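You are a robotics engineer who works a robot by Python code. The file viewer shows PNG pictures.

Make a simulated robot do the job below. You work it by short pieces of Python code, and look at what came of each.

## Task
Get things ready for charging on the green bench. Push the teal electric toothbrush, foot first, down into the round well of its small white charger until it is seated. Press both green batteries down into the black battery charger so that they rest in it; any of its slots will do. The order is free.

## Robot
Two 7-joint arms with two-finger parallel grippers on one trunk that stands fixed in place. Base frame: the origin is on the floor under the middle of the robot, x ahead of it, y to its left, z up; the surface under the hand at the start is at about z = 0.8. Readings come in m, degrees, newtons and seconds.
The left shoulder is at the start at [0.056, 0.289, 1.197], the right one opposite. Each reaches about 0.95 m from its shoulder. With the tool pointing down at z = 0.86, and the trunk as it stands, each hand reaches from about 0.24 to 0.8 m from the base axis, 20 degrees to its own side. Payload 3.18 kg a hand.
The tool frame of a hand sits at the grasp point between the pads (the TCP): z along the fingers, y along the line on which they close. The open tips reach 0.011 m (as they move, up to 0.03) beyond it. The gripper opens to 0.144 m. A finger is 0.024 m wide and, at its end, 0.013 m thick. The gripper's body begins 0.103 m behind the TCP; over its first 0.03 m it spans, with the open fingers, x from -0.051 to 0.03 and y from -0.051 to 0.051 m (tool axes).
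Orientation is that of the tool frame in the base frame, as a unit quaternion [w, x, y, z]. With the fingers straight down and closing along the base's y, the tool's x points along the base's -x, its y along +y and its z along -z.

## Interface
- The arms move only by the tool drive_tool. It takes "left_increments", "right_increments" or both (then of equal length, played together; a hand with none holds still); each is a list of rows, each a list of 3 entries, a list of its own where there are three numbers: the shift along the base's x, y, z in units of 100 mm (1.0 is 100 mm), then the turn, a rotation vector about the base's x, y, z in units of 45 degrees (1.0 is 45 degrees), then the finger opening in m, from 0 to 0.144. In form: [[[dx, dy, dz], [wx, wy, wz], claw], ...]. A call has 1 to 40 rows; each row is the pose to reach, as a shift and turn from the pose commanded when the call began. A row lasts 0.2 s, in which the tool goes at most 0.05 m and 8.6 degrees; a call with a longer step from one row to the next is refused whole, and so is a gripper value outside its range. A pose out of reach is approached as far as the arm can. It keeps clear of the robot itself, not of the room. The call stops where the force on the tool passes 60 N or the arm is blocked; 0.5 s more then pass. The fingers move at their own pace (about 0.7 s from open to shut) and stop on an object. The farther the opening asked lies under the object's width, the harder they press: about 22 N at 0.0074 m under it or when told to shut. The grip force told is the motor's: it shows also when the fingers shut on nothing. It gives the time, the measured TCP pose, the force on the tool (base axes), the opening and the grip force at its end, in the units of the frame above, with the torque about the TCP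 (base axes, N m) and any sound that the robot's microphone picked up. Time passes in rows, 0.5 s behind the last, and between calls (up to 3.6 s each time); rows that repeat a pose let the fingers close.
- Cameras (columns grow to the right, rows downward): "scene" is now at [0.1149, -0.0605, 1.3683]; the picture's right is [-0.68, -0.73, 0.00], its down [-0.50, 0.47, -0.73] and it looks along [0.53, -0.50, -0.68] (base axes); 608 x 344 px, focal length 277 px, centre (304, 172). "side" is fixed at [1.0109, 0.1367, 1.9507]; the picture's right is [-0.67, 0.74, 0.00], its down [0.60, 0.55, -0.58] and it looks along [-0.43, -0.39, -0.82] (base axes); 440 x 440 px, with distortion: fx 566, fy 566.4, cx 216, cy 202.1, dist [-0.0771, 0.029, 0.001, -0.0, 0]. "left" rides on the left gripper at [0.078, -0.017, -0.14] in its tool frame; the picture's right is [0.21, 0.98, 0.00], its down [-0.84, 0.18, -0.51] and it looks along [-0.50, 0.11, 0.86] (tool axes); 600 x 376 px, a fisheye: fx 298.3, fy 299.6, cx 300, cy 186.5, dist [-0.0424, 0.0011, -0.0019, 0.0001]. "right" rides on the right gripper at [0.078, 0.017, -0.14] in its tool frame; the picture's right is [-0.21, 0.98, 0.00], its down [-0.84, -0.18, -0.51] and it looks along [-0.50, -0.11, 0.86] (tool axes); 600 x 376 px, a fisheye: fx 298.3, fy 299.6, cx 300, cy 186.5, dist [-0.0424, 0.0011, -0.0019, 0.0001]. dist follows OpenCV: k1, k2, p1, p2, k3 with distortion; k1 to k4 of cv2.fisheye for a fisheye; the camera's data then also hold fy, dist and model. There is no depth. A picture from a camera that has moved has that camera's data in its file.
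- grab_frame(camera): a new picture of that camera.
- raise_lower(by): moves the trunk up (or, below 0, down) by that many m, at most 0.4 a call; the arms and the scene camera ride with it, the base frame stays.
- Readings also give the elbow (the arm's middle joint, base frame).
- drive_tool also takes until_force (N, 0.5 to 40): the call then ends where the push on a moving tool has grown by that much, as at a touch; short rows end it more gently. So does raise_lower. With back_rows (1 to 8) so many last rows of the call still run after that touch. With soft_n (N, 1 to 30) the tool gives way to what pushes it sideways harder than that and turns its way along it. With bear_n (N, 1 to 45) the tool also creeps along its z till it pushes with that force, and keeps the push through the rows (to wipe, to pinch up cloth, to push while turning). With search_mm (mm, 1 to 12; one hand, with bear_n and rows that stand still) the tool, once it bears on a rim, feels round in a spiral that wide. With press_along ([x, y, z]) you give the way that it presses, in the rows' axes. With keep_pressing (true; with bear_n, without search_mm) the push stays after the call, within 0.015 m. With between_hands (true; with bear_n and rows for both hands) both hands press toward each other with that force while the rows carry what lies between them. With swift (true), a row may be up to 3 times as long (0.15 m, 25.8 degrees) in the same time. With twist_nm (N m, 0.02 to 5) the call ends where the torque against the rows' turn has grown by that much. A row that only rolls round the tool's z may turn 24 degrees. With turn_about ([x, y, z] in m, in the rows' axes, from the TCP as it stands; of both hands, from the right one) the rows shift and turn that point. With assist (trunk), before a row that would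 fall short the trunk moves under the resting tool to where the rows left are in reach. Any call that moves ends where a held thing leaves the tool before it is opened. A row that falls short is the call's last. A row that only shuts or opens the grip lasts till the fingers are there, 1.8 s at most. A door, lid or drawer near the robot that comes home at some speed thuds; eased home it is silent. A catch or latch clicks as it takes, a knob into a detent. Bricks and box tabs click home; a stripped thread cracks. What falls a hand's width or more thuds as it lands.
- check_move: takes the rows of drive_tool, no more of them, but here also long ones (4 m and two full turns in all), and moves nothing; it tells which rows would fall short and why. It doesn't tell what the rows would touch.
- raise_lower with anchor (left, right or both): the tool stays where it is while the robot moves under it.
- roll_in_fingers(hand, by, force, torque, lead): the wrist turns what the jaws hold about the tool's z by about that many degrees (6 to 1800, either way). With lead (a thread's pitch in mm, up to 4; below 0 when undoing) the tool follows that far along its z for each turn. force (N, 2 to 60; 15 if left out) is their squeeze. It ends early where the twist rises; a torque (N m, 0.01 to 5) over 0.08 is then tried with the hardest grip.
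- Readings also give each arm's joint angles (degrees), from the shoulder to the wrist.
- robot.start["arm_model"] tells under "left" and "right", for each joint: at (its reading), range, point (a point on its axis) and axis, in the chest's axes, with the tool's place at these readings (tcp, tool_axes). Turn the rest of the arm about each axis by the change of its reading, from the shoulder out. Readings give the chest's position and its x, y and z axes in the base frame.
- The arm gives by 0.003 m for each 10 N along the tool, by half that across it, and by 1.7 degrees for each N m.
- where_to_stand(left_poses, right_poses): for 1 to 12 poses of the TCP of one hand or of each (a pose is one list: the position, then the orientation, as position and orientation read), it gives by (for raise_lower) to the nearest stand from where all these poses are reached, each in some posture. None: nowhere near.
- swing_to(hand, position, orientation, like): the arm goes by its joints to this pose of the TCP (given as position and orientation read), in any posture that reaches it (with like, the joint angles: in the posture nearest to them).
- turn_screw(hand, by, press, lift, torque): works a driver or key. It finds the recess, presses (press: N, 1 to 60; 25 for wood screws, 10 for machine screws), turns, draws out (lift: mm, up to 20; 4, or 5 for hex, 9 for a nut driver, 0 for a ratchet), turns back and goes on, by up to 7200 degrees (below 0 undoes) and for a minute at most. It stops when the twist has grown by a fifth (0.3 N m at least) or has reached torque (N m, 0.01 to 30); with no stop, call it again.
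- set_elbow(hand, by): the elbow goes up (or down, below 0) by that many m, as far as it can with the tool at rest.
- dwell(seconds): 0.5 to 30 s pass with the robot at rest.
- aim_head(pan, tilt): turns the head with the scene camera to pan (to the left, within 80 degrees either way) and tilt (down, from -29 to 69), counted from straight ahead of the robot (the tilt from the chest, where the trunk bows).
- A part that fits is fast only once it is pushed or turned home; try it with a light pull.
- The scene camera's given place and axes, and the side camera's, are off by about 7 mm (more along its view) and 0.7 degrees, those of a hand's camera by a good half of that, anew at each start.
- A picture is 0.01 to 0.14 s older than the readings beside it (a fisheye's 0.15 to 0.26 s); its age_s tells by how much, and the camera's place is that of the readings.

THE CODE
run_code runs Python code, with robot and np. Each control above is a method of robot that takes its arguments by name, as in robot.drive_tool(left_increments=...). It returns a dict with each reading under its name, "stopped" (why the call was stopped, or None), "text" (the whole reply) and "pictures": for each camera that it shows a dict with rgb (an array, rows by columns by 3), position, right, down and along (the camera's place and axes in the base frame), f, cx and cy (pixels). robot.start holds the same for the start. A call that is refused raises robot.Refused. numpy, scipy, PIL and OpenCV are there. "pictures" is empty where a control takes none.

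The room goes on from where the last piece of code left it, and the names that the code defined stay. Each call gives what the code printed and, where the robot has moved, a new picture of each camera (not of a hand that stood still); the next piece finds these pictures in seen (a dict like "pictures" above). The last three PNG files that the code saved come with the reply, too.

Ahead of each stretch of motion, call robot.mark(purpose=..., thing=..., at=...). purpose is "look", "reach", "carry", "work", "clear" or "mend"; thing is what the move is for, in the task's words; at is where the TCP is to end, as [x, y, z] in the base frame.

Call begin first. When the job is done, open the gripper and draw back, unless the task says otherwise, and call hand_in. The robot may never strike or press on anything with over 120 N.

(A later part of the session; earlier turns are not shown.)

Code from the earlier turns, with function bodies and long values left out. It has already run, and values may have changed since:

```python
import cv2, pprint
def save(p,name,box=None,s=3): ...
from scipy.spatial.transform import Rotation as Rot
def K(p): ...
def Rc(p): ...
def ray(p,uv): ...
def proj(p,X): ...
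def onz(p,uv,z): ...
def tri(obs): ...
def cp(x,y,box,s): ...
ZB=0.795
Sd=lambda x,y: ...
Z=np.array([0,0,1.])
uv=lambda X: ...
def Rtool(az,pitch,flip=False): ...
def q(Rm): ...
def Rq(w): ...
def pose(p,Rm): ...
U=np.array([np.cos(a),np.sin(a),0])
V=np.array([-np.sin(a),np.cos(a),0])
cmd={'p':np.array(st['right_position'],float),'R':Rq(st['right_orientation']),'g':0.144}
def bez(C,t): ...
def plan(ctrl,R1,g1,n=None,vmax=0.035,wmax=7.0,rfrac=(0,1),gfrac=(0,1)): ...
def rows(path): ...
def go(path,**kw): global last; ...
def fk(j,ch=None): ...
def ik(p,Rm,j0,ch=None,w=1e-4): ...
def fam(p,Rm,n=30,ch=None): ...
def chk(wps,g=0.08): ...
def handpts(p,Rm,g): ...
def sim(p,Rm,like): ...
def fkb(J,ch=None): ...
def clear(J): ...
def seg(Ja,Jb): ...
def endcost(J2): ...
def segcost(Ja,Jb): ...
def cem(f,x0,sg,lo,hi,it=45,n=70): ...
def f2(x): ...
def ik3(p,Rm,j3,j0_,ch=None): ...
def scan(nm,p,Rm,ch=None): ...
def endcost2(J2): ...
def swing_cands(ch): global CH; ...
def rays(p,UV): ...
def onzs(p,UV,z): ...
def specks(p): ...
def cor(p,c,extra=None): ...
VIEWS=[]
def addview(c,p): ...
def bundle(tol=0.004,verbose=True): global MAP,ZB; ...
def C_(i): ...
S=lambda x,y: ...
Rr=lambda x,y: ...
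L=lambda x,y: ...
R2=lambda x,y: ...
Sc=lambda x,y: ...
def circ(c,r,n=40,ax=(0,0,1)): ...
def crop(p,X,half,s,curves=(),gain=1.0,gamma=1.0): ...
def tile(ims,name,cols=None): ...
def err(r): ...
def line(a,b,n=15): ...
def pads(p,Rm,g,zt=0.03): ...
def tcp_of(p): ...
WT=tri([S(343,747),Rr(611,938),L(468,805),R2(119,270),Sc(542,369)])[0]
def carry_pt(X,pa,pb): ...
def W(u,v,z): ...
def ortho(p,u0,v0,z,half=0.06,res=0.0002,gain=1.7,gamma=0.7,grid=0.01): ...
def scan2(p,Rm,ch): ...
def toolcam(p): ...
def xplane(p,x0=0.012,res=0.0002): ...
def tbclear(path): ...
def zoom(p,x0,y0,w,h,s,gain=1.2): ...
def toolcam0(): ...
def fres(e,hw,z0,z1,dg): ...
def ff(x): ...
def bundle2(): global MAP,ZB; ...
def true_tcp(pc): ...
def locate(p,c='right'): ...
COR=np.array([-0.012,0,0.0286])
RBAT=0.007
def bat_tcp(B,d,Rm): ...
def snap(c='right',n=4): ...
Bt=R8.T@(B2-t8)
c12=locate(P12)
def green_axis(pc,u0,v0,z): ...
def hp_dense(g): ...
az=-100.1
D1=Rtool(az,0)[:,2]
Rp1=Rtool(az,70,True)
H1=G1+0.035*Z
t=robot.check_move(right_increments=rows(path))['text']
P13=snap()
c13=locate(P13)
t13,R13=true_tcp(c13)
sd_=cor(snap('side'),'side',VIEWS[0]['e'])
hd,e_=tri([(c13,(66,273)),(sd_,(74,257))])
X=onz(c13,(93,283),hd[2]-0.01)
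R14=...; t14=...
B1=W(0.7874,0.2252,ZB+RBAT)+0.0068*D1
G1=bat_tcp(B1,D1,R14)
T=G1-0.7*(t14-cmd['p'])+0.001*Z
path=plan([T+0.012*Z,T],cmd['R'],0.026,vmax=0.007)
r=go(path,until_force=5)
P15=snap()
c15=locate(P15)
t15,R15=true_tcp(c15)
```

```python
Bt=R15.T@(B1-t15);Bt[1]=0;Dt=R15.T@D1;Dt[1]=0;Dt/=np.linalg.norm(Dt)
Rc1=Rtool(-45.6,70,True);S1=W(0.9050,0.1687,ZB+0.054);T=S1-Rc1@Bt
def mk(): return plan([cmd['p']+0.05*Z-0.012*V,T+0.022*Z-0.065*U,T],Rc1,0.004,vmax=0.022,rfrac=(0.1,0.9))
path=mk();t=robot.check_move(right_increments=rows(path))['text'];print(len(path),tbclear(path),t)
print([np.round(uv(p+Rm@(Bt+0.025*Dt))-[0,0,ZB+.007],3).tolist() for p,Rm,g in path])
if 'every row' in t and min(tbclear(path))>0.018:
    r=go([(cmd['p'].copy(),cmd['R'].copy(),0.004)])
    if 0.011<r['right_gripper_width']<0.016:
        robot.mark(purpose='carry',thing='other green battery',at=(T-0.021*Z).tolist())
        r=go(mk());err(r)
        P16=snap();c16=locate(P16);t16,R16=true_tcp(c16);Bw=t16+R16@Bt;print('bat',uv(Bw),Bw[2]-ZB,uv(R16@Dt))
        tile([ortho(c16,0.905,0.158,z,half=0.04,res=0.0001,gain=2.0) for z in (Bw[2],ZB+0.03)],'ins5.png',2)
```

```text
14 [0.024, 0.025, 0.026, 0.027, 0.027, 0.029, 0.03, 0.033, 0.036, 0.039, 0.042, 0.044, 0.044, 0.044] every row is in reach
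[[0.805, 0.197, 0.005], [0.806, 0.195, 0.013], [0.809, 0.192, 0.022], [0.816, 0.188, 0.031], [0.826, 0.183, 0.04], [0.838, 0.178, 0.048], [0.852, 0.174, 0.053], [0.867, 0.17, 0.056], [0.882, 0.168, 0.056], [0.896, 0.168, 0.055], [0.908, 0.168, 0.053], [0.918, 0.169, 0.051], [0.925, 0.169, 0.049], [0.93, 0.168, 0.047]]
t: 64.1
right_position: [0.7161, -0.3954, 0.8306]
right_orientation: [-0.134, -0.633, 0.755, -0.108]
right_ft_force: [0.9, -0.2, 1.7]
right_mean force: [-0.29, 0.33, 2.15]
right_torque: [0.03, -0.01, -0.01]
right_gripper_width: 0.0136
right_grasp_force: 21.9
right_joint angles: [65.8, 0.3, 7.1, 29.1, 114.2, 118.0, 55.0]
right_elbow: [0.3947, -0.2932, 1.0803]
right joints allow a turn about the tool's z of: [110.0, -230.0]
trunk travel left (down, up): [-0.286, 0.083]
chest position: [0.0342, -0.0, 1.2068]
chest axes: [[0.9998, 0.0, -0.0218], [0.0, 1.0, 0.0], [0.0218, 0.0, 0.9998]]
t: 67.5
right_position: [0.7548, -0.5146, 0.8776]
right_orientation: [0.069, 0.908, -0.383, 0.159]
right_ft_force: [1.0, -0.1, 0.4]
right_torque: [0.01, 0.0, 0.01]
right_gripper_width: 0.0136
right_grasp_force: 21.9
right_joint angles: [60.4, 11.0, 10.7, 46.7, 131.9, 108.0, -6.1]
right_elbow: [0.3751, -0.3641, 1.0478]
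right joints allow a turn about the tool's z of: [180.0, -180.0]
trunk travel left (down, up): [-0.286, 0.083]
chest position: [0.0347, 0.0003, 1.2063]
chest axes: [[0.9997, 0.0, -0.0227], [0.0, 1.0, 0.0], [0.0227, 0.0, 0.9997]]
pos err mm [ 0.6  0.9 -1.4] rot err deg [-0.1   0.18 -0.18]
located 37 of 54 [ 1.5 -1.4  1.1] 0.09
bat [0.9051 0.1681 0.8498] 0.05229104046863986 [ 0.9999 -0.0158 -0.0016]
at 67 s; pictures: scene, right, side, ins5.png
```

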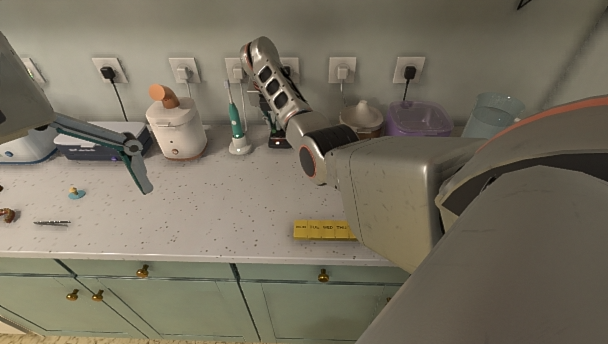

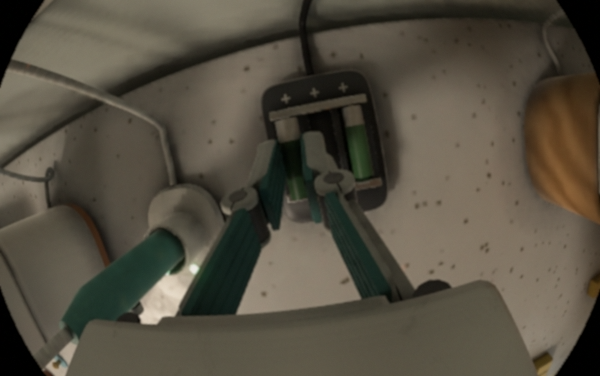

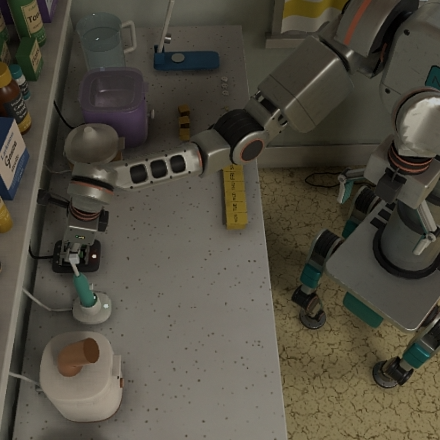

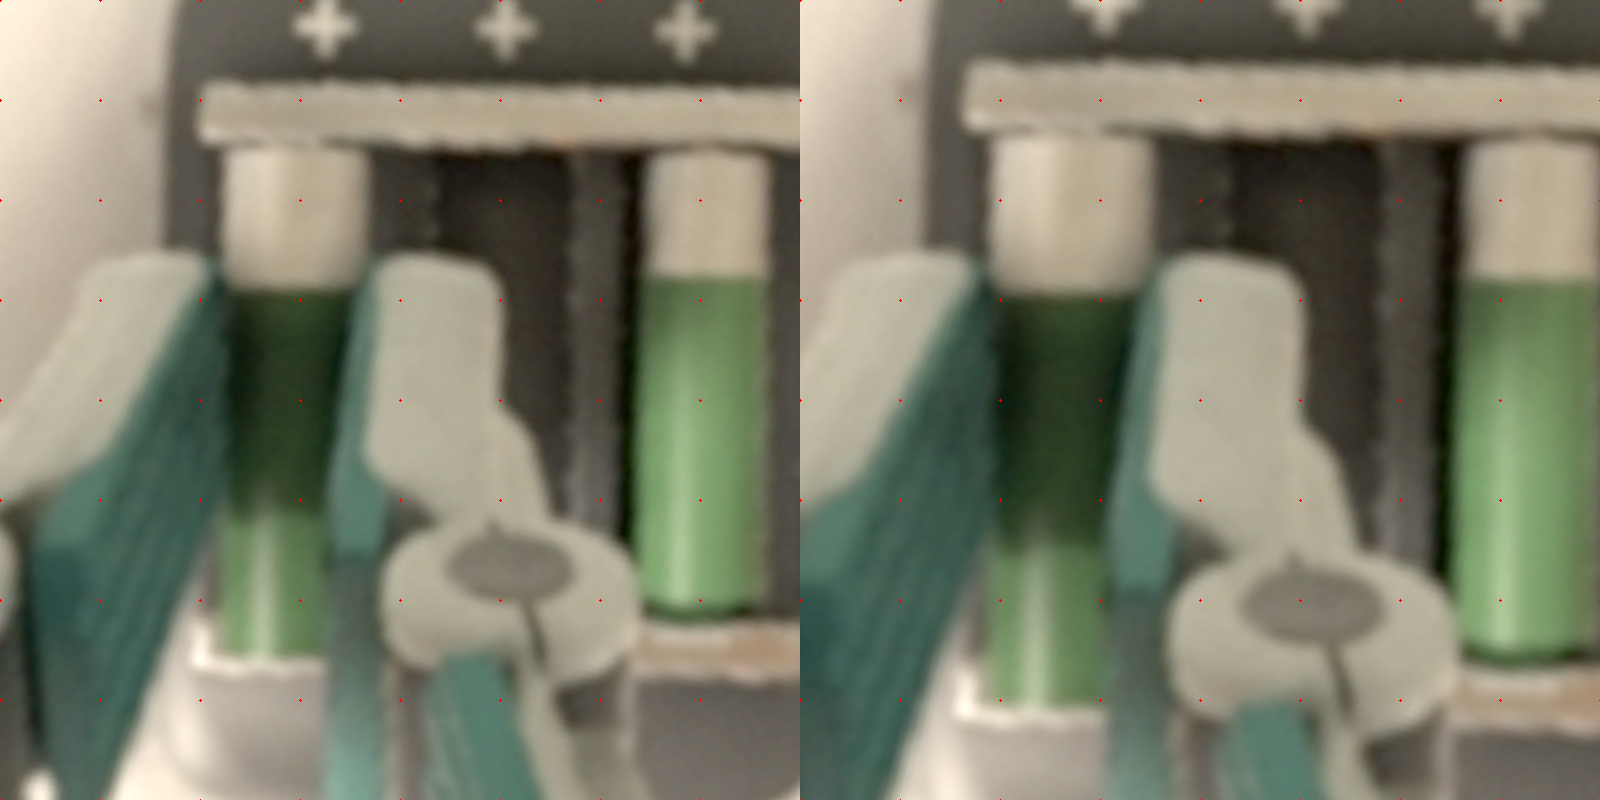

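```python
p0=cmd['p'].copy();sh=0.0006*U+0.0003*V
robot.mark(purpose='work',thing='other green battery',at=(p0+sh-0.02*Z).tolist())
path=[(p0+sh*f_-d*Z,cmd['R'].copy(),0.004) for f_,d in [(0.6,0.004),(1,0.007)]+[(1,d) for d in np.arange(0.010,0.0321,0.002)]]
r=go(path,until_force=8)
P17=snap();c17=locate(P17);t17,R17=true_tcp(c17);Bw=t17+R17@Bt;print('bat',uv(Bw),Bw[2]-ZB,'corner',(t17+R17@COR)[2]-ZB)
tile([ortho(c17,0.905,0.158,ZB+0.03,half=0.04,res=0.0001,gain=2.2),crop(cor(snap('side'),'side',VIEWS[0]['e']),Bw,33,12,(),2.2,0.7)],'ins6.png',2)
```

```text
t: 70.3
right_position: [0.7559, -0.5138, 0.8595]
right_orientation: [0.07, 0.906, -0.383, 0.162]
right_ft_force: [0.4, -0.2, 1.8]
right_torque: [-0.08, -0.04, 0.01]
right_gripper_width: 0.0136
right_grasp_force: 21.6
right_joint angles: [59.8, 10.4, 12.1, 45.0, 132.3, 104.1, -4.1]
right_elbow: [0.374, -0.361, 1.044]
right joints allow a turn about the tool's z of: [180.0, -180.0]
trunk travel left (down, up): [-0.286, 0.084]
chest position: [0.0344, 0.0004, 1.2063]
chest axes: [[0.9997, 0.0, -0.0225], [0.0, 1.0, -0.0001], [0.0225, 0.0001, 0.9997]]
stopped in row 12 (right hand): the force on the tool changed by as much as was asked; the commanded pose now lies on the row's line, as far along as the tool got
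located 36 of 55 [ 1.2 -1.   1. ] 0.11
bat [0.908  0.1694 0.8326] 0.035127317888883014 corner 0.03159784414857958
at 70 s; pictures: scene, right, side, ins6.png
```

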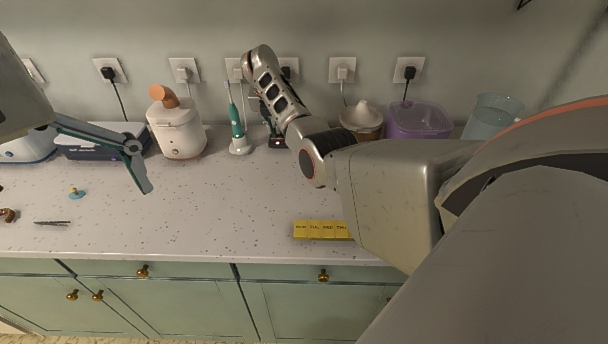

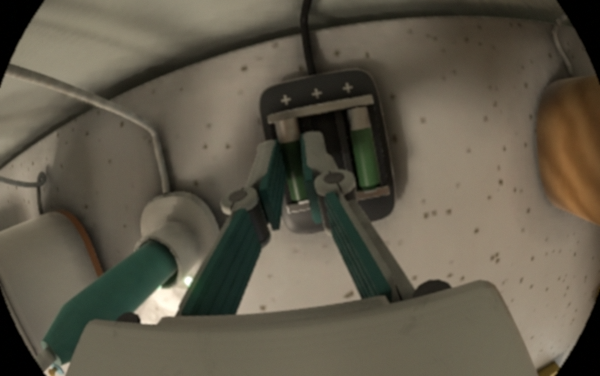

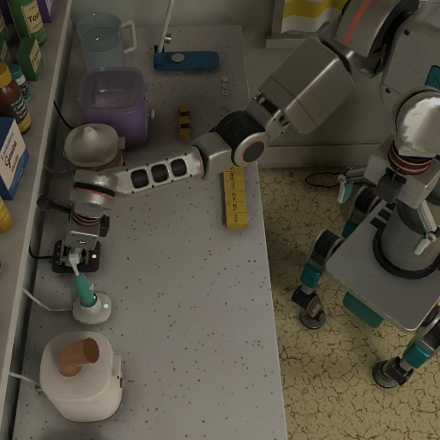

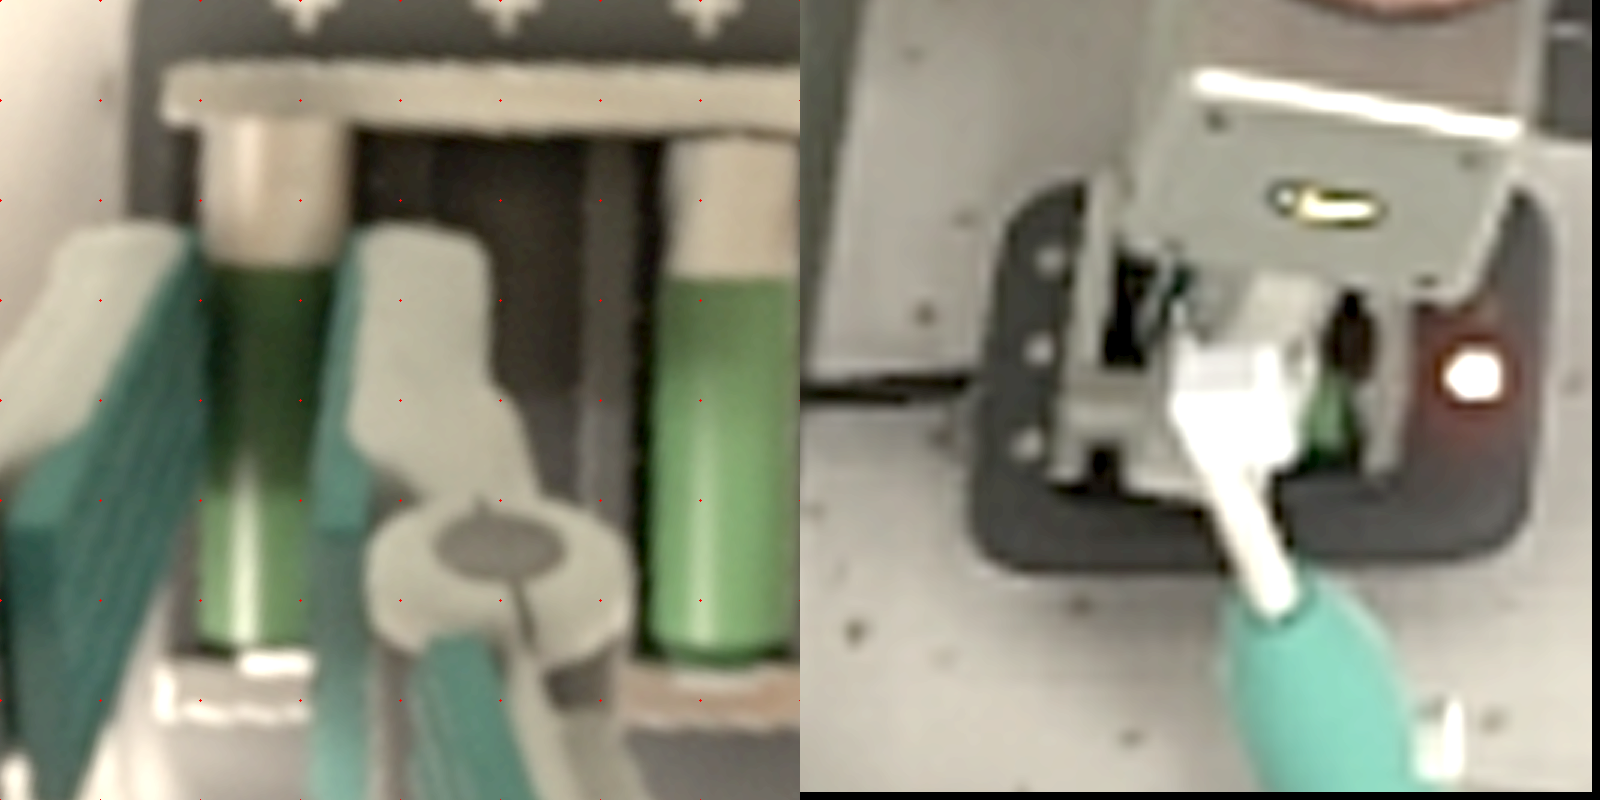

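```python
p0=cmd['p'].copy()
robot.mark(purpose='work',thing='other green battery',at=(p0-0.003*U-0.002*Z).tolist())
path=[(p0-a_*U-0.0004*V-d*Z,cmd['R'].copy(),0.004) for a_,d in [(0.0015,-0.001),(0.003,-0.001),(0.004,0),(0.004,0.002),(0.004,0.004),(0.004,0.006),(0.004,0.008)]]
r=go(path,until_force=7);err(r)
P18=snap();c18=locate(P18);t18,R18=true_tcp(c18);Bw=t18+R18@Bt;print('bat',uv(Bw),Bw[2]-ZB,'corner',(t18+R18@COR)[2]-ZB)
tile([ortho(c18,0.905,0.158,ZB+0.03,half=0.04,res=0.0001,gain=2.2),crop(cor(snap('side'),'side',VIEWS[0]['e']),Bw,33,12,(),2.2,0.7)],'ins7.png',2)
```

```text
t: 72.4
right_position: [0.7525, -0.5129, 0.8578]
right_orientation: [0.068, 0.907, -0.384, 0.16]
right_ft_force: [-0.4, -1.2, 1.9]
right_torque: [0.04, -0.04, 0.01]
right_gripper_width: 0.0136
right_grasp_force: 22.0
right_joint angles: [58.7, 10.2, 12.2, 46.7, 132.0, 105.1, -4.7]
right_elbow: [0.3741, -0.3573, 1.0395]
right joints allow a turn about the tool's z of: [140.0, -180.0]
trunk travel left (down, up): [-0.286, 0.084]
chest position: [0.0344, 0.0005, 1.2062]
chest axes: [[0.9997, 0.0, -0.0225], [0.0, 1.0, -0.0002], [0.0225, 0.0002, 0.9997]]
stopped in row 7 (right hand): the force on the tool changed by as much as was asked; the commanded pose now lies on the row's line, as far along as the tool got
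pos err mm [0. 0. 0.] rot err deg [0. 0. 0.]
located 38 of 55 [ 1.1 -1.4 -0.3] 0.1
bat [0.9039 0.1681 0.8302] 0.03277105083547183 corner 0.029319672168590327
at 72 s; pictures: scene, right, side, ins7.png
```

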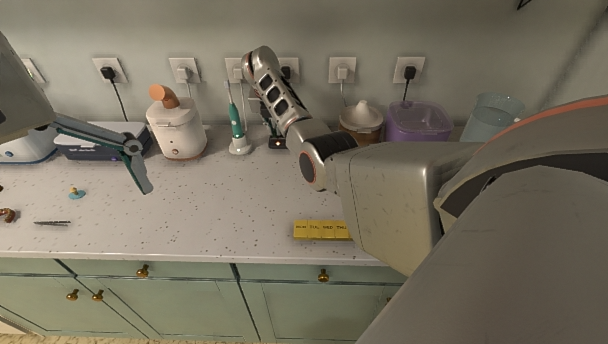

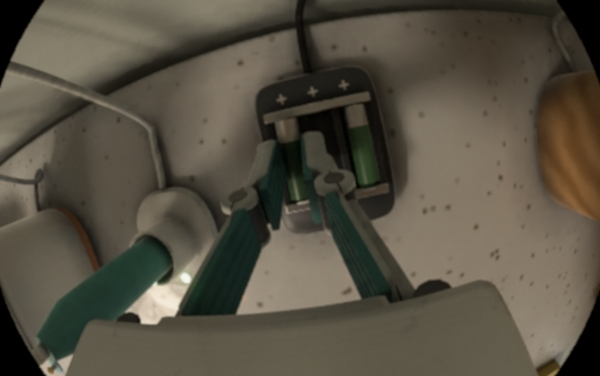

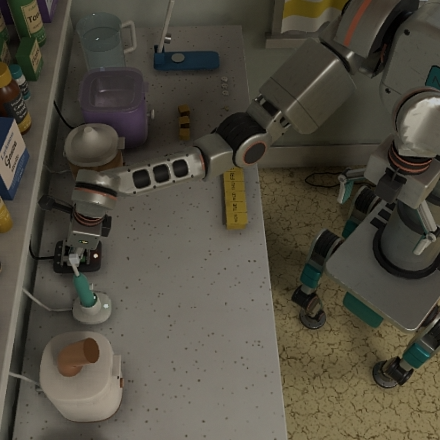

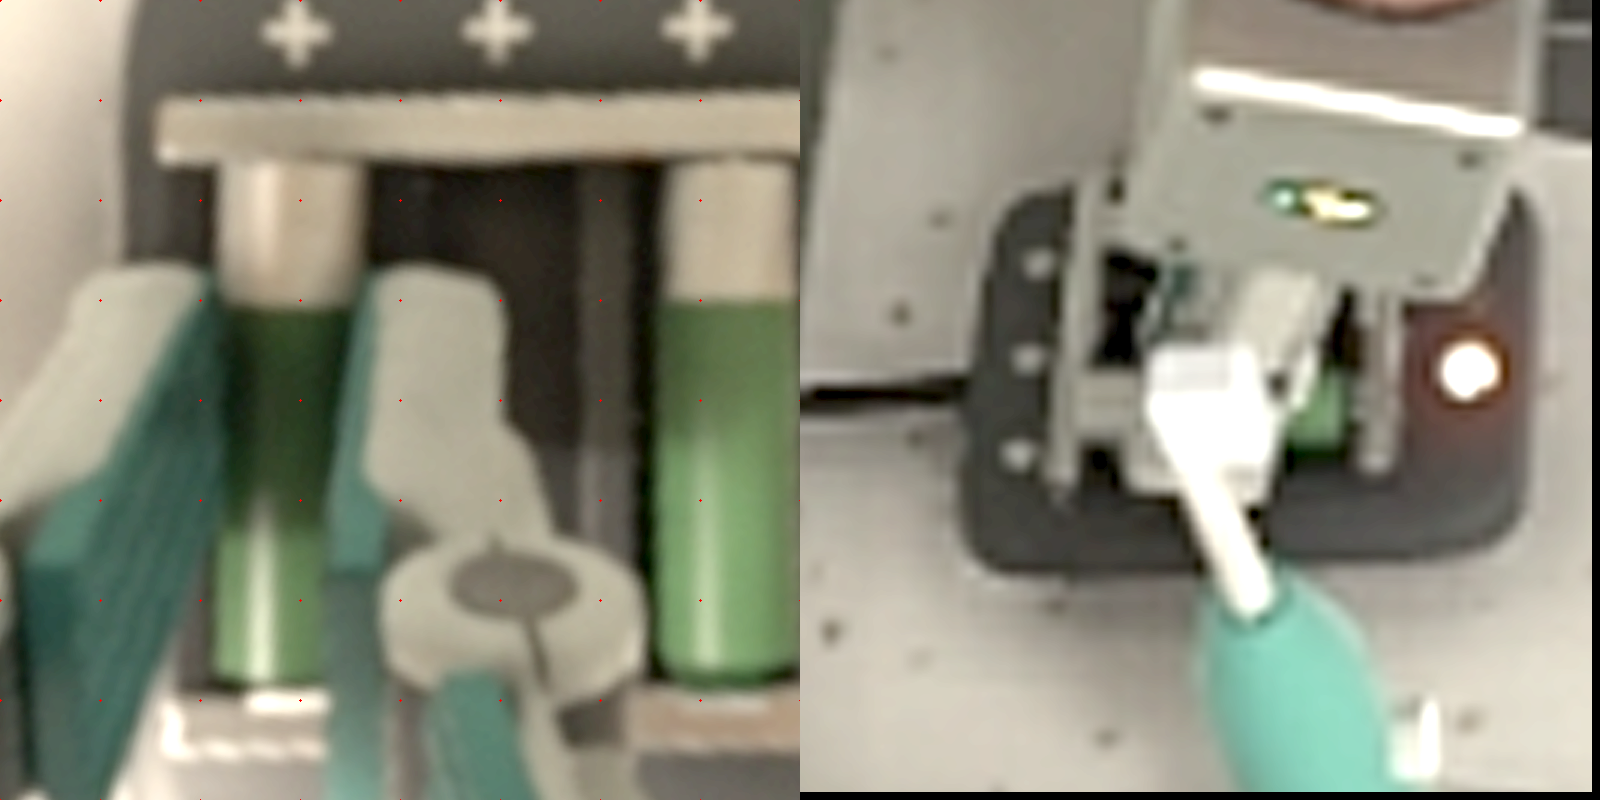

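```python
def pivot_path(cs,leans,gs,az):
    o=[]
    for c_,l_,g_ in zip(cs,leans,gs):
        Rm=Rtool(az,90-l_,True);o.append((np.array(c_)-Rm@COR,Rm,g_))
    return o
c0=cmd['p']+cmd['R']@COR;ct=t18+R18@COR;print('corner true',uv(ct)-[0,0,ZB],'lean',np.degrees(np.arccos(-R18[2,2])))
du=0.9045-ct@U
path=[(cmd['p']+0.001*Z,cmd['R'].copy(),0.004),(cmd['p']+0.001*Z,cmd['R'].copy(),0.022)]
f_=np.array([0.1,0.3,0.55,0.78,0.93,1.0,1.0])
path+=pivot_path([c0+du*f*U+dz*Z for f,dz in zip(f_,[.005,.008,.009,.008,.007,.005,.0035])],20+20*f_,[0.022]*7,-45)
t=robot.check_move(right_increments=rows(path))['text'];print(tbclear(path),t)
if 'every row' in t:
    robot.mark(purpose='mend',thing='other green battery',at=path[-1][0].tolist())
    r=go(path);err(r)
    P19=snap();c19=locate(P19);t19,R19=true_tcp(c19);print('corner',uv(t19+R19@COR)-[0,0,ZB])
    sd_=cor(snap('side'),'side',VIEWS[0]['e'])
    tile([ortho(c19,0.905,0.158,ZB+0.03,half=0.04,res=0.0001,gain=2.0),crop(sd_,Bw,33,12,(),2.2,0.7)],'ins8.png',2)
```

```text
corner true [0.8951 0.1682 0.0293] lean 20.09441650643817
[0.044, 0.044, 0.044, 0.044, 0.044, 0.044, 0.045, 0.045, 0.045] every row is in reach
t: 75.1
right_position: [0.7515, -0.512, 0.8599]
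right_orientation: [0.131, 0.869, -0.358, 0.316]
right_ft_force: [0.2, 0.8, 0.7]
right_torque: [0.0, 0.01, -0.02]
right_gripper_width: 0.0219
right_grasp_force: 0.0
right_joint angles: [43.3, 5.6, 10.3, 69.3, 128.9, 92.0, 3.3]
right_elbow: [0.3211, -0.332, 0.9557]
right joints allow a turn about the tool's z of: [90.0, -200.0]
trunk travel left (down, up): [-0.286, 0.084]
chest position: [0.0347, 0.0002, 1.2063]
chest axes: [[0.9997, 0.0, -0.0227], [0.0, 1.0, 0.0001], [0.0227, -0.0001, 0.9997]]
pos err mm [-0.1 -0.  -0. ] rot err deg [-0.06  0.06  0.19]
located 21 of 40 [ 0.2 -0.8  0.4] 0.12
corner [0.903  0.1682 0.0326]
at 75 s; pictures: scene, right, side, ins8.png
```

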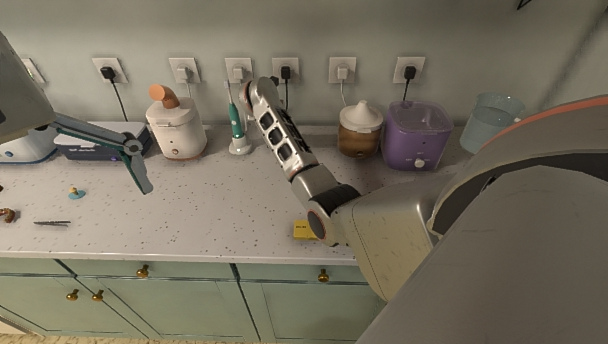

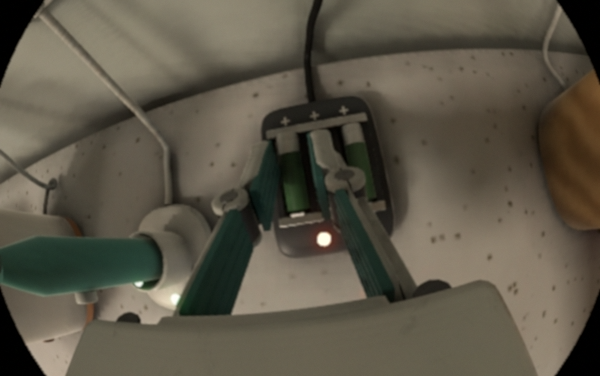

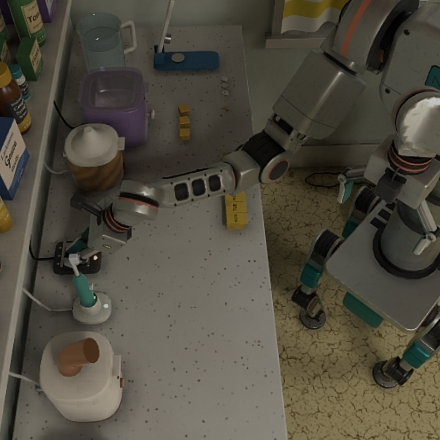

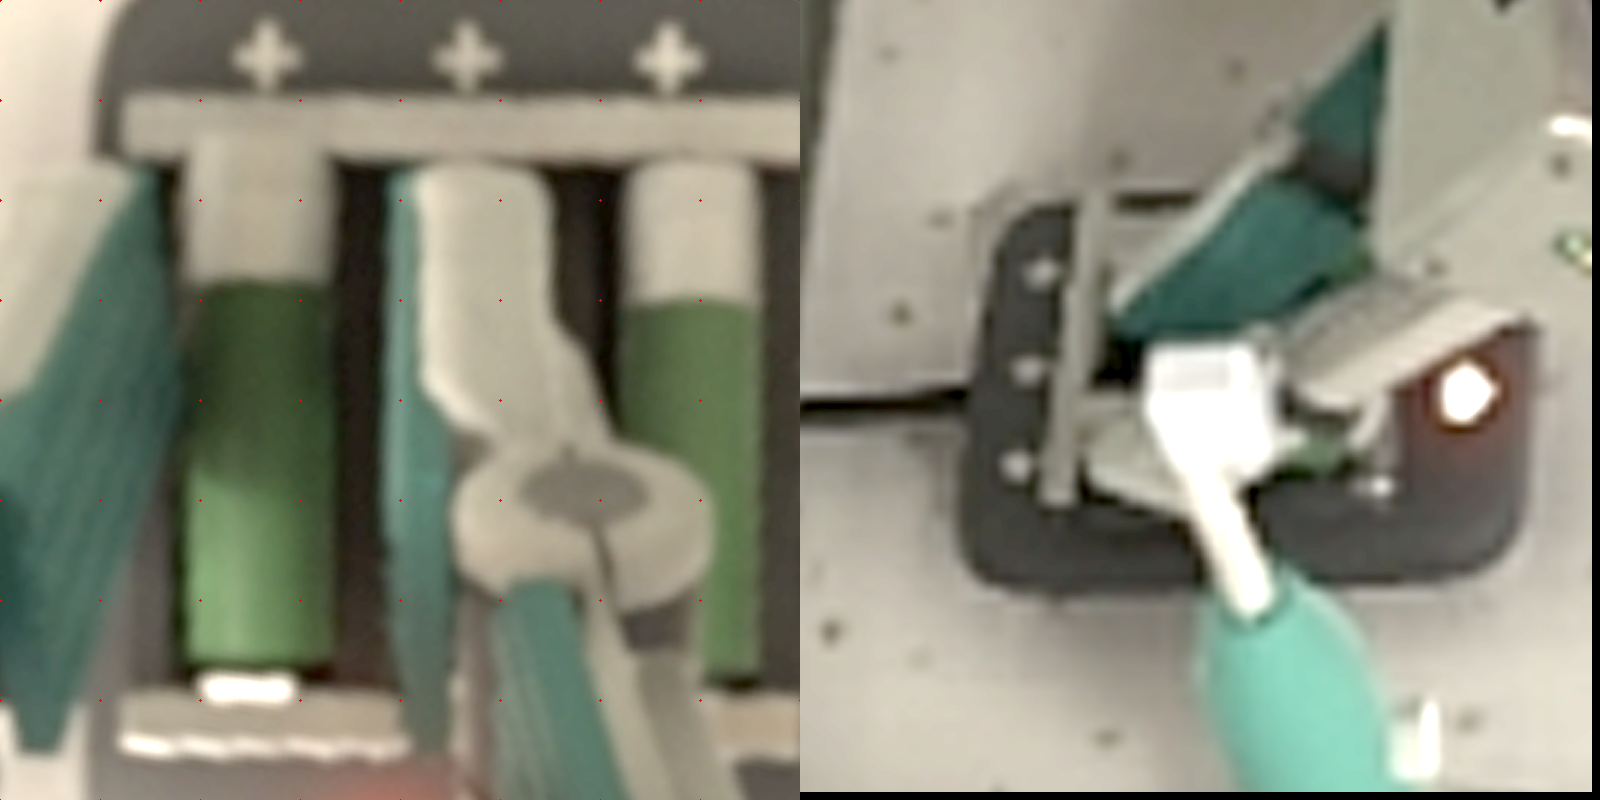

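```python
P19=snap('right',8);c19=locate(P19);sd_=cor(snap('side',8),'side',VIEWS[0]['e'])
print(uv(c19['position'])-[0,0,ZB],uv(c18['position'])-[0,0,ZB],uv(c17['position'])-[0,0,ZB])
X0=W(0.903,0.16,ZB+0.03)
tile([crop(c19,X0,58,8,(),2.6,0.85),crop(c18,X0,58,8,(),2.6,0.85)],'ins9.png')
def prof(pc,u0,u1,v0,v1,z,res=0.0001):
    uu,vv=np.meshgrid(np.arange(u0,u1,res),np.arange(v0,v1,res),indexing='ij');X=uu[...,None]*U+vv[...,None]*V+z*Z
    m=proj(pc,X.reshape(-1,3)).reshape(*uu.shape,2).astype(np.float32);return cv2.remap(pc['rgb'].astype(np.float32),m[...,0],m[...,1],cv2.INTER_CUBIC)
for nm,v in (('second',0.172),('seated',0.1265)):
    a=prof(c19,0.868,0.94,v-0.002,v+0.002,ZB+0.03,0.0005).mean(1)
    print(nm,[(round(0.868+i*.0005,4),int(c_.mean()),int(c_[1]-c_[0])) for i,c_ in enumerate(a) if i<30 or 88<i<104 or i>112])
```

```text
located 22 of 41 [ 0.2 -0.8  0.4] 0.1
[0.8606 0.1489 0.216 ] [0.9175 0.1482 0.2162] [0.92   0.1499 0.2187]
second [(0.868, 42, -7), (0.8685, 42, -7), (0.869, 53, -7), (0.8695, 74, -8), (0.87, 95, -9), (0.8705, 101, -9), (0.871, 90, -8), (0.8715, 75, -8), (0.872, 67, -7), (0.8725, 66, -7), (0.873, 66, -7), (0.8735, 65, -7), (0.874, 69, -8), (0.8745, 86, -9), (0.875, 118, -10), (0.8755, 150, -12), (0.876, 165, -12), (0.8765, 150, -11), (0.877, 112, -8), (0.8775, 67, -4), (0.878, 32, 0), (0.8785, 22, 5), (0.879, 29, 9), (0.8795, 39, 12), (0.88, 45, 14), (0.8805, 47, 15), (0.881, 47, 16), (0.8815, 46, 16), (0.882, 46, 15), (0.8825, 45, 16), (0.9125, 16, 6), (0.913, 16, 6), (0.9135, 17, 6), (0.914, 17, 6), (0.9145, 17, 6), (0.915, 16, 6), (0.9155, 16, 5), (0.916, 16, 4), (0.9165, 22, 2), (0.917, 34, 0), (0.9175, 48, -1), (0.918, 58, -3), (0.9185, 64, -4), (0.919, 66, -5), (0.9195, 66, -5), (0.9245, 71, -6), (0.925, 70, -6), (0.9255, 70, -6),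 (0.926, 68, -6), (0.9265, 68, -6), (0.927, 68, -6), (0.9275, 68, -6), (0.928, 69, -5), (0.9285, 69, -5), (0.929, 70, -5), (0.9295, 71, -6), (0.93, 72, -6), (0.9305, 72, -6), (0.931, 71, -6), (0.9315, 70, -6), (0.932, 67, -5), (0.9325, 66, -5), (0.933, 65, -4), (0.9335, 65, -4), (0.934, 64, -4), (0.9345, 60, -4), (0.935, 53, -3), (0.9355, 44, -3), (0.936, 38, -3), (0.9365, 38, -3), (0.937, 42, -3), (0.9375, 49, -4), (0.938, 58, -5), (0.9385, 69, -5), (0.939, 76, -6), (0.9395, 77, -6)]
seated [(0.868, 57, -4), (0.8685, 58, -4), (0.869, 61, -5), (0.8695, 64, -5), (0.87, 65, -5), (0.8705, 63, -6), (0.871, 62, -6), (0.8715, 61, -6), (0.872, 61, -7), (0.8725, 61, -7), (0.873, 62, -6), (0.8735, 63, -7), (0.874, 64, -7), (0.8745, 63, -6), (0.875, 58, -5), (0.8755, 47, -3), (0.876, 33, -2), (0.8765, 24, 0), (0.877, 23, 0), (0.8775, 28, 1), (0.878, 33, 2), (0.8785, 37, 4), (0.879, 38, 6), (0.8795, 38, 7), (0.88, 37, 8), (0.8805, 36, 9), (0.881, 37, 9), (0.8815, 37, 9), (0.882, 36, 8), (0.8825, 36, 8), (0.9125, 32, 9), (0.913, 32, 8), (0.9135, 32, 7), (0.914, 33, 6), (0.9145, 38, 4), (0.915, 49, 1), (0.9155, 62, -1), (0.916, 72, -3), (0.9165, 78, -5), (0.917, 79, -5), (0.9175, 80, -6), (0.918, 80, -6), (0.9185, 80, -6), (0.919, 81, -6), (0.9195, 81, -6), (0.9245, 80, -6), (0.925, 80, -6), (0.9255, 80, -6), (0.926, 80, -6), (0.9265, 81, -6), (0.927, 81, -6), (0.9275, 80, -6), (0.928, 77, -6), (0.9285, 71, -5), (0.929, 66, -5), (0.9295, 64, -6), (0.93, 67, -6), (0.9305, 71, -6), (0.931, 72, -6), (0.9315, 72, -6), (0.932, 73, -6), (0.9325, 74, -6), (0.933, 75, -6), (0.9335, 75, -6), (0.934, 72, -5), (0.9345, 62, -4), (0.935, 47, -3), (0.9355, 33, -2), (0.936, 22, -1), (0.9365, 19, -1), (0.937, 20, -1), (0.9375, 23, -1), (0.938, 28, -1), (0.9385, 32, -1), (0.939, 34, -2), (0.9395, 33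, -2)]
at 75 s; pictures: ins9.png
```

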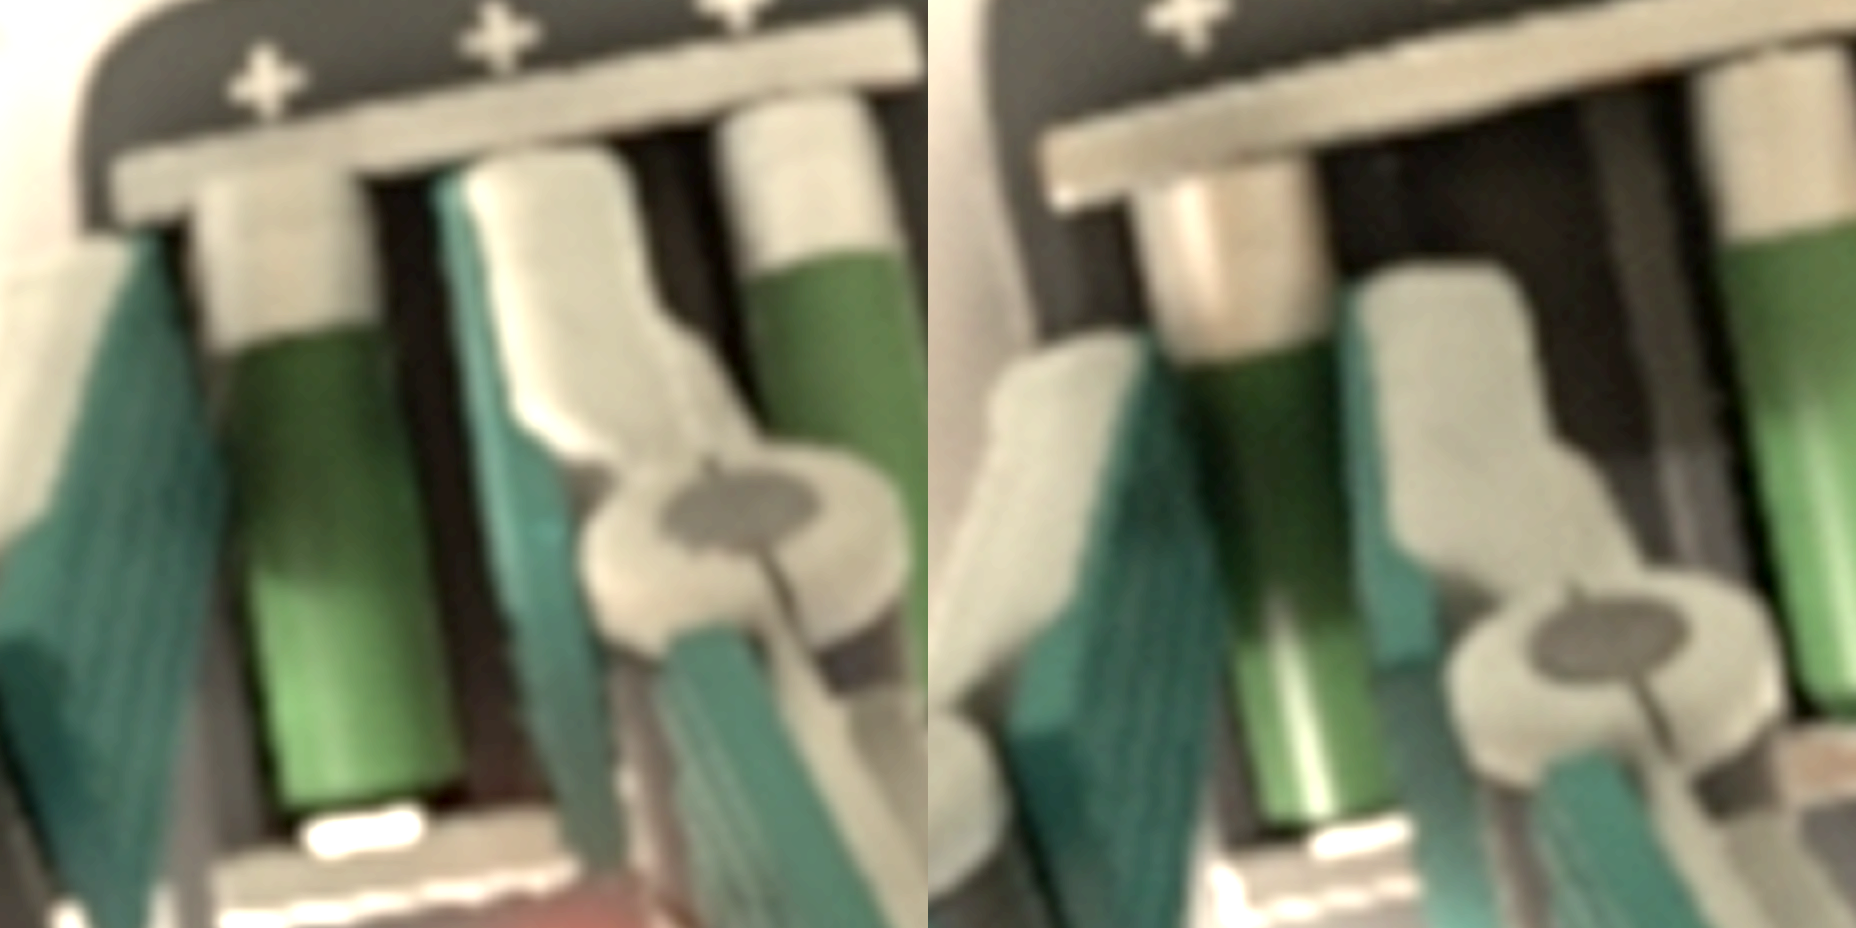

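```python
t19,R19=true_tcp(c19);ct=t19+R19@COR
p0=cmd['p'].copy();Rm=cmd['R'].copy();sh=(0.9175-ct@U)*U+(0.172-ct@V)*V
robot.mark(purpose='work',thing='other green battery',at=(p0+sh+0.002*Z).tolist())
path=[(p0+0.002*V+0.003*Z,Rm,0.022),(p0+0.0035*V+0.003*U+0.010*Z,Rm,0.022),(p0+0.0038*V+0.009*U+0.016*Z,Rm,0.022),(p0+sh+0.018*Z,Rm,0.022),(p0+sh+0.018*Z,Rm,0.002)]
r=go(path);err(r)
p1=cmd['p'].copy()
r=go([(p1-d*Z,Rm,0.002) for d in np.arange(0.003,0.032,0.002)],until_force=18)
P20=snap();c20=locate(P20);t20,R20=true_tcp(c20);print('corner',uv(t20+R20@[-.012,0,.027])-[0,0,ZB])
tile([ortho(c20,0.895,0.16,ZB+0.03,half=0.05,res=0.000125,gain=2.2),crop(cor(snap('side'),'side',VIEWS[0]['e']),Bw,33,12,(),2.2,0.7)],'ins10.png',2)
```

```text
t: 76.8
right_position: [0.7639, -0.5178, 0.8767]
right_orientation: [0.131, 0.869, -0.358, 0.315]
right_ft_force: [0.1, -0.2, 0.4]
right_torque: [0.01, 0.02, 0.03]
right_gripper_width: 0.0001
right_grasp_force: 16.6
right_joint angles: [46.9, 6.2, 10.5, 65.9, 128.8, 92.1, 2.7]
right_elbow: [0.334, -0.3352, 0.9766]
right joints allow a turn about the tool's z of: [90.0, -200.0]
trunk travel left (down, up): [-0.286, 0.084]
chest position: [0.0347, 0.0003, 1.2063]
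chest axes: [[0.9997, 0.0, -0.0227], [0.0, 1.0, 0.0], [0.0227, 0.0, 0.9997]]
pos err mm [-0.6  1.7 -1.2] rot err deg [-0.02  0.16  0.18]
t: 80.0
right_position: [0.7646, -0.5191, 0.8658]
right_orientation: [0.132, 0.868, -0.358, 0.318]
right_ft_force: [-1.3, 2.2, 3.8]
right_torque: [-0.03, 0.01, 0.0]
right_gripper_width: 0.0001
right_grasp_force: 15.4
right_joint angles: [46.3, 5.8, 11.2, 64.9, 129.2, 89.3, 4.1]
right_elbow: [0.3327, -0.3312, 0.9712]
right joints allow a turn about the tool's z of: [90.0, -200.0]
trunk travel left (down, up): [-0.286, 0.084]
chest position: [0.0342, 0.0008, 1.2061]
chest axes: [[0.9997, 0.0, -0.0224], [0.0, 1.0, -0.0005], [0.0224, 0.0005, 0.9997]]
stopped in row 13 (right hand): the force on the tool changed by as much as was asked; the commanded pose now lies on the row's line, as far along as the tool got
located 21 of 38 [-0.3 -1.3  0.2] 0.09
corner [0.9175 0.1737 0.0404]
at 80 s; pictures: scene, right, side, ins10.png
```

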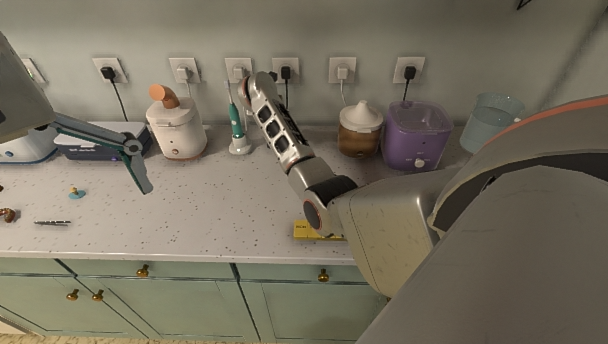

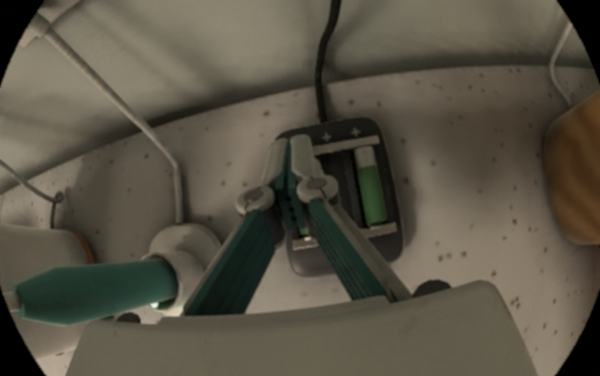

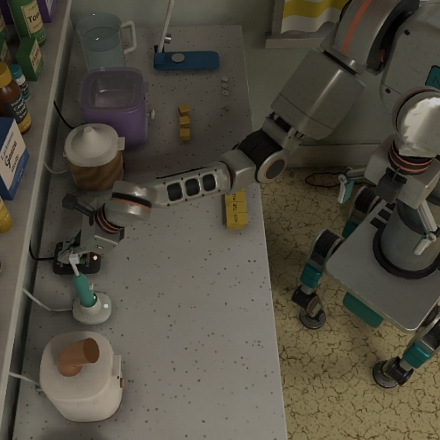

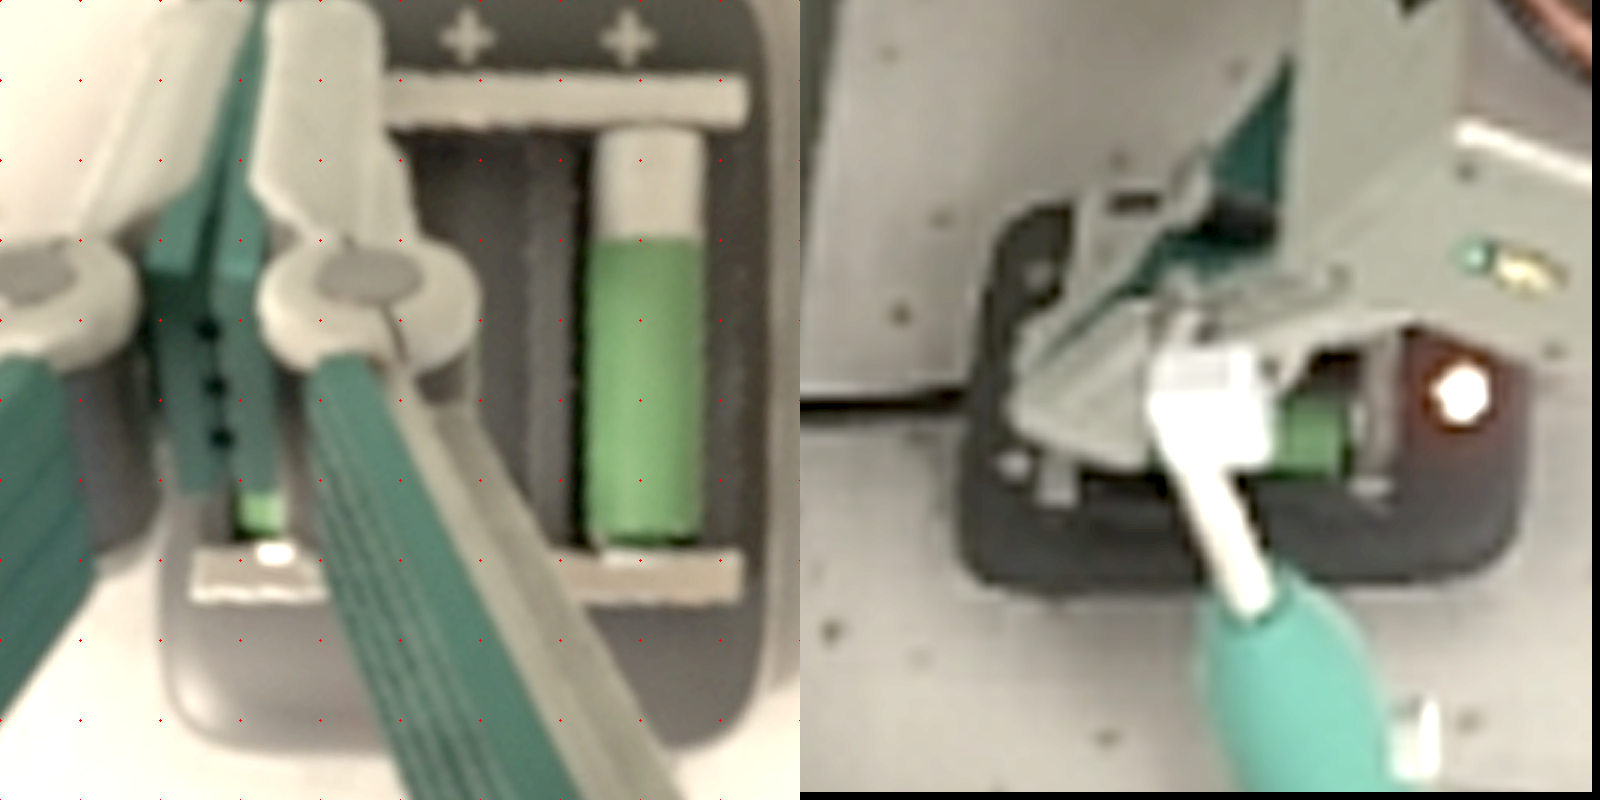

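```python
ct=t20+R20@COR;p0=cmd['p'].copy();Rm=cmd['R'].copy();sh=(0.915-ct@U)*U+(0.1722-ct@V)*V
robot.mark(purpose='mend',thing='other green battery',at=(p0+sh-0.01*Z).tolist())
r=go([(p0+0.003*Z+0.5*sh,Rm,0.002),(p0+0.006*Z+sh,Rm,0.002),(p0+0.006*Z+sh,Rm,0.023)]);err(r)
pp=snap();cc=locate(pp);t_,R_=true_tcp(cc);ct=t_+R_@COR;print('corner',uv(ct)-[0,0,ZB])
p1=cmd['p'].copy();sh=(0.915-ct@U)*U+(0.1722-ct@V)*V
r=go([(p1+sh-d*Z,Rm,0.023) for d in np.arange(0.003,ct[2]-ZB-0.0265,0.0015)],until_force=2.5)
P21=snap();c21=locate(P21);t21,R21=true_tcp(c21);print('corner',uv(t21+R21@COR)-[0,0,ZB])
tile([ortho(c21,0.905,0.158,ZB+0.03,half=0.04,res=0.0001,gain=2.4),crop(cor(snap('side'),'side',VIEWS[0]['e']),Bw,33,12,(),2.2,0.7)],'ins11.png',2)
```

```text
t: 81.0
right_position: [0.7613, -0.5189, 0.87]
right_orientation: [0.129, 0.869, -0.357, 0.317]
right_ft_force: [0.4, 0.5, 0.0]
right_torque: [-0.01, 0.0, 0.01]
right_gripper_width: 0.023
right_grasp_force: 0.0
right_joint angles: [45.8, 5.7, 11.2, 66.7, 128.8, 91.2, 2.8]
right_elbow: [0.3294, -0.331, 0.9678]
right joints allow a turn about the tool's z of: [90.0, -200.0]
trunk travel left (down, up): [-0.286, 0.084]
chest position: [0.0346, 0.0003, 1.2063]
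chest axes: [[0.9997, 0.0, -0.0227], [0.0, 1.0, 0.0], [0.0227, 0.0, 0.9997]]
pos err mm [ 0.3 -1.2 -1.8] rot err deg [0.32 0.03 0.23]
located 20 of 35 [ 1.  -0.4  1.9] 0.12
corner [0.9154 0.1706 0.0427]
t: 83.6
right_position: [0.761, -0.5164, 0.8569]
right_orientation: [0.129, 0.868, -0.358, 0.318]
right_ft_force: [0.6, -0.1, 0.4]
right_torque: [-0.01, -0.04, -0.02]
right_gripper_width: 0.023
right_grasp_force: 0.1
right_joint angles: [45.2, 5.3, 11.6, 65.5, 129.1, 88.8, 4.3]
right_elbow: [0.3281, -0.3297, 0.9658]
right joints allow a turn about the tool's z of: [80.0, -200.0]
trunk travel left (down, up): [-0.286, 0.084]
chest position: [0.0346, 0.0004, 1.2063]
chest axes: [[0.9997, 0.0, -0.0226], [0.0, 1.0, -0.0001], [0.0226, 0.0001, 0.9997]]
stopped in row 9 (right hand): the force on the tool changed by as much as was asked; the commanded pose now lies on the row's line, as far along as the tool got
located 20 of 39 [ 0.7 -1.3  0.8] 0.1
corner [0.9142 0.1721 0.0297]
at 84 s; pictures: scene, right, side, ins11.png
```

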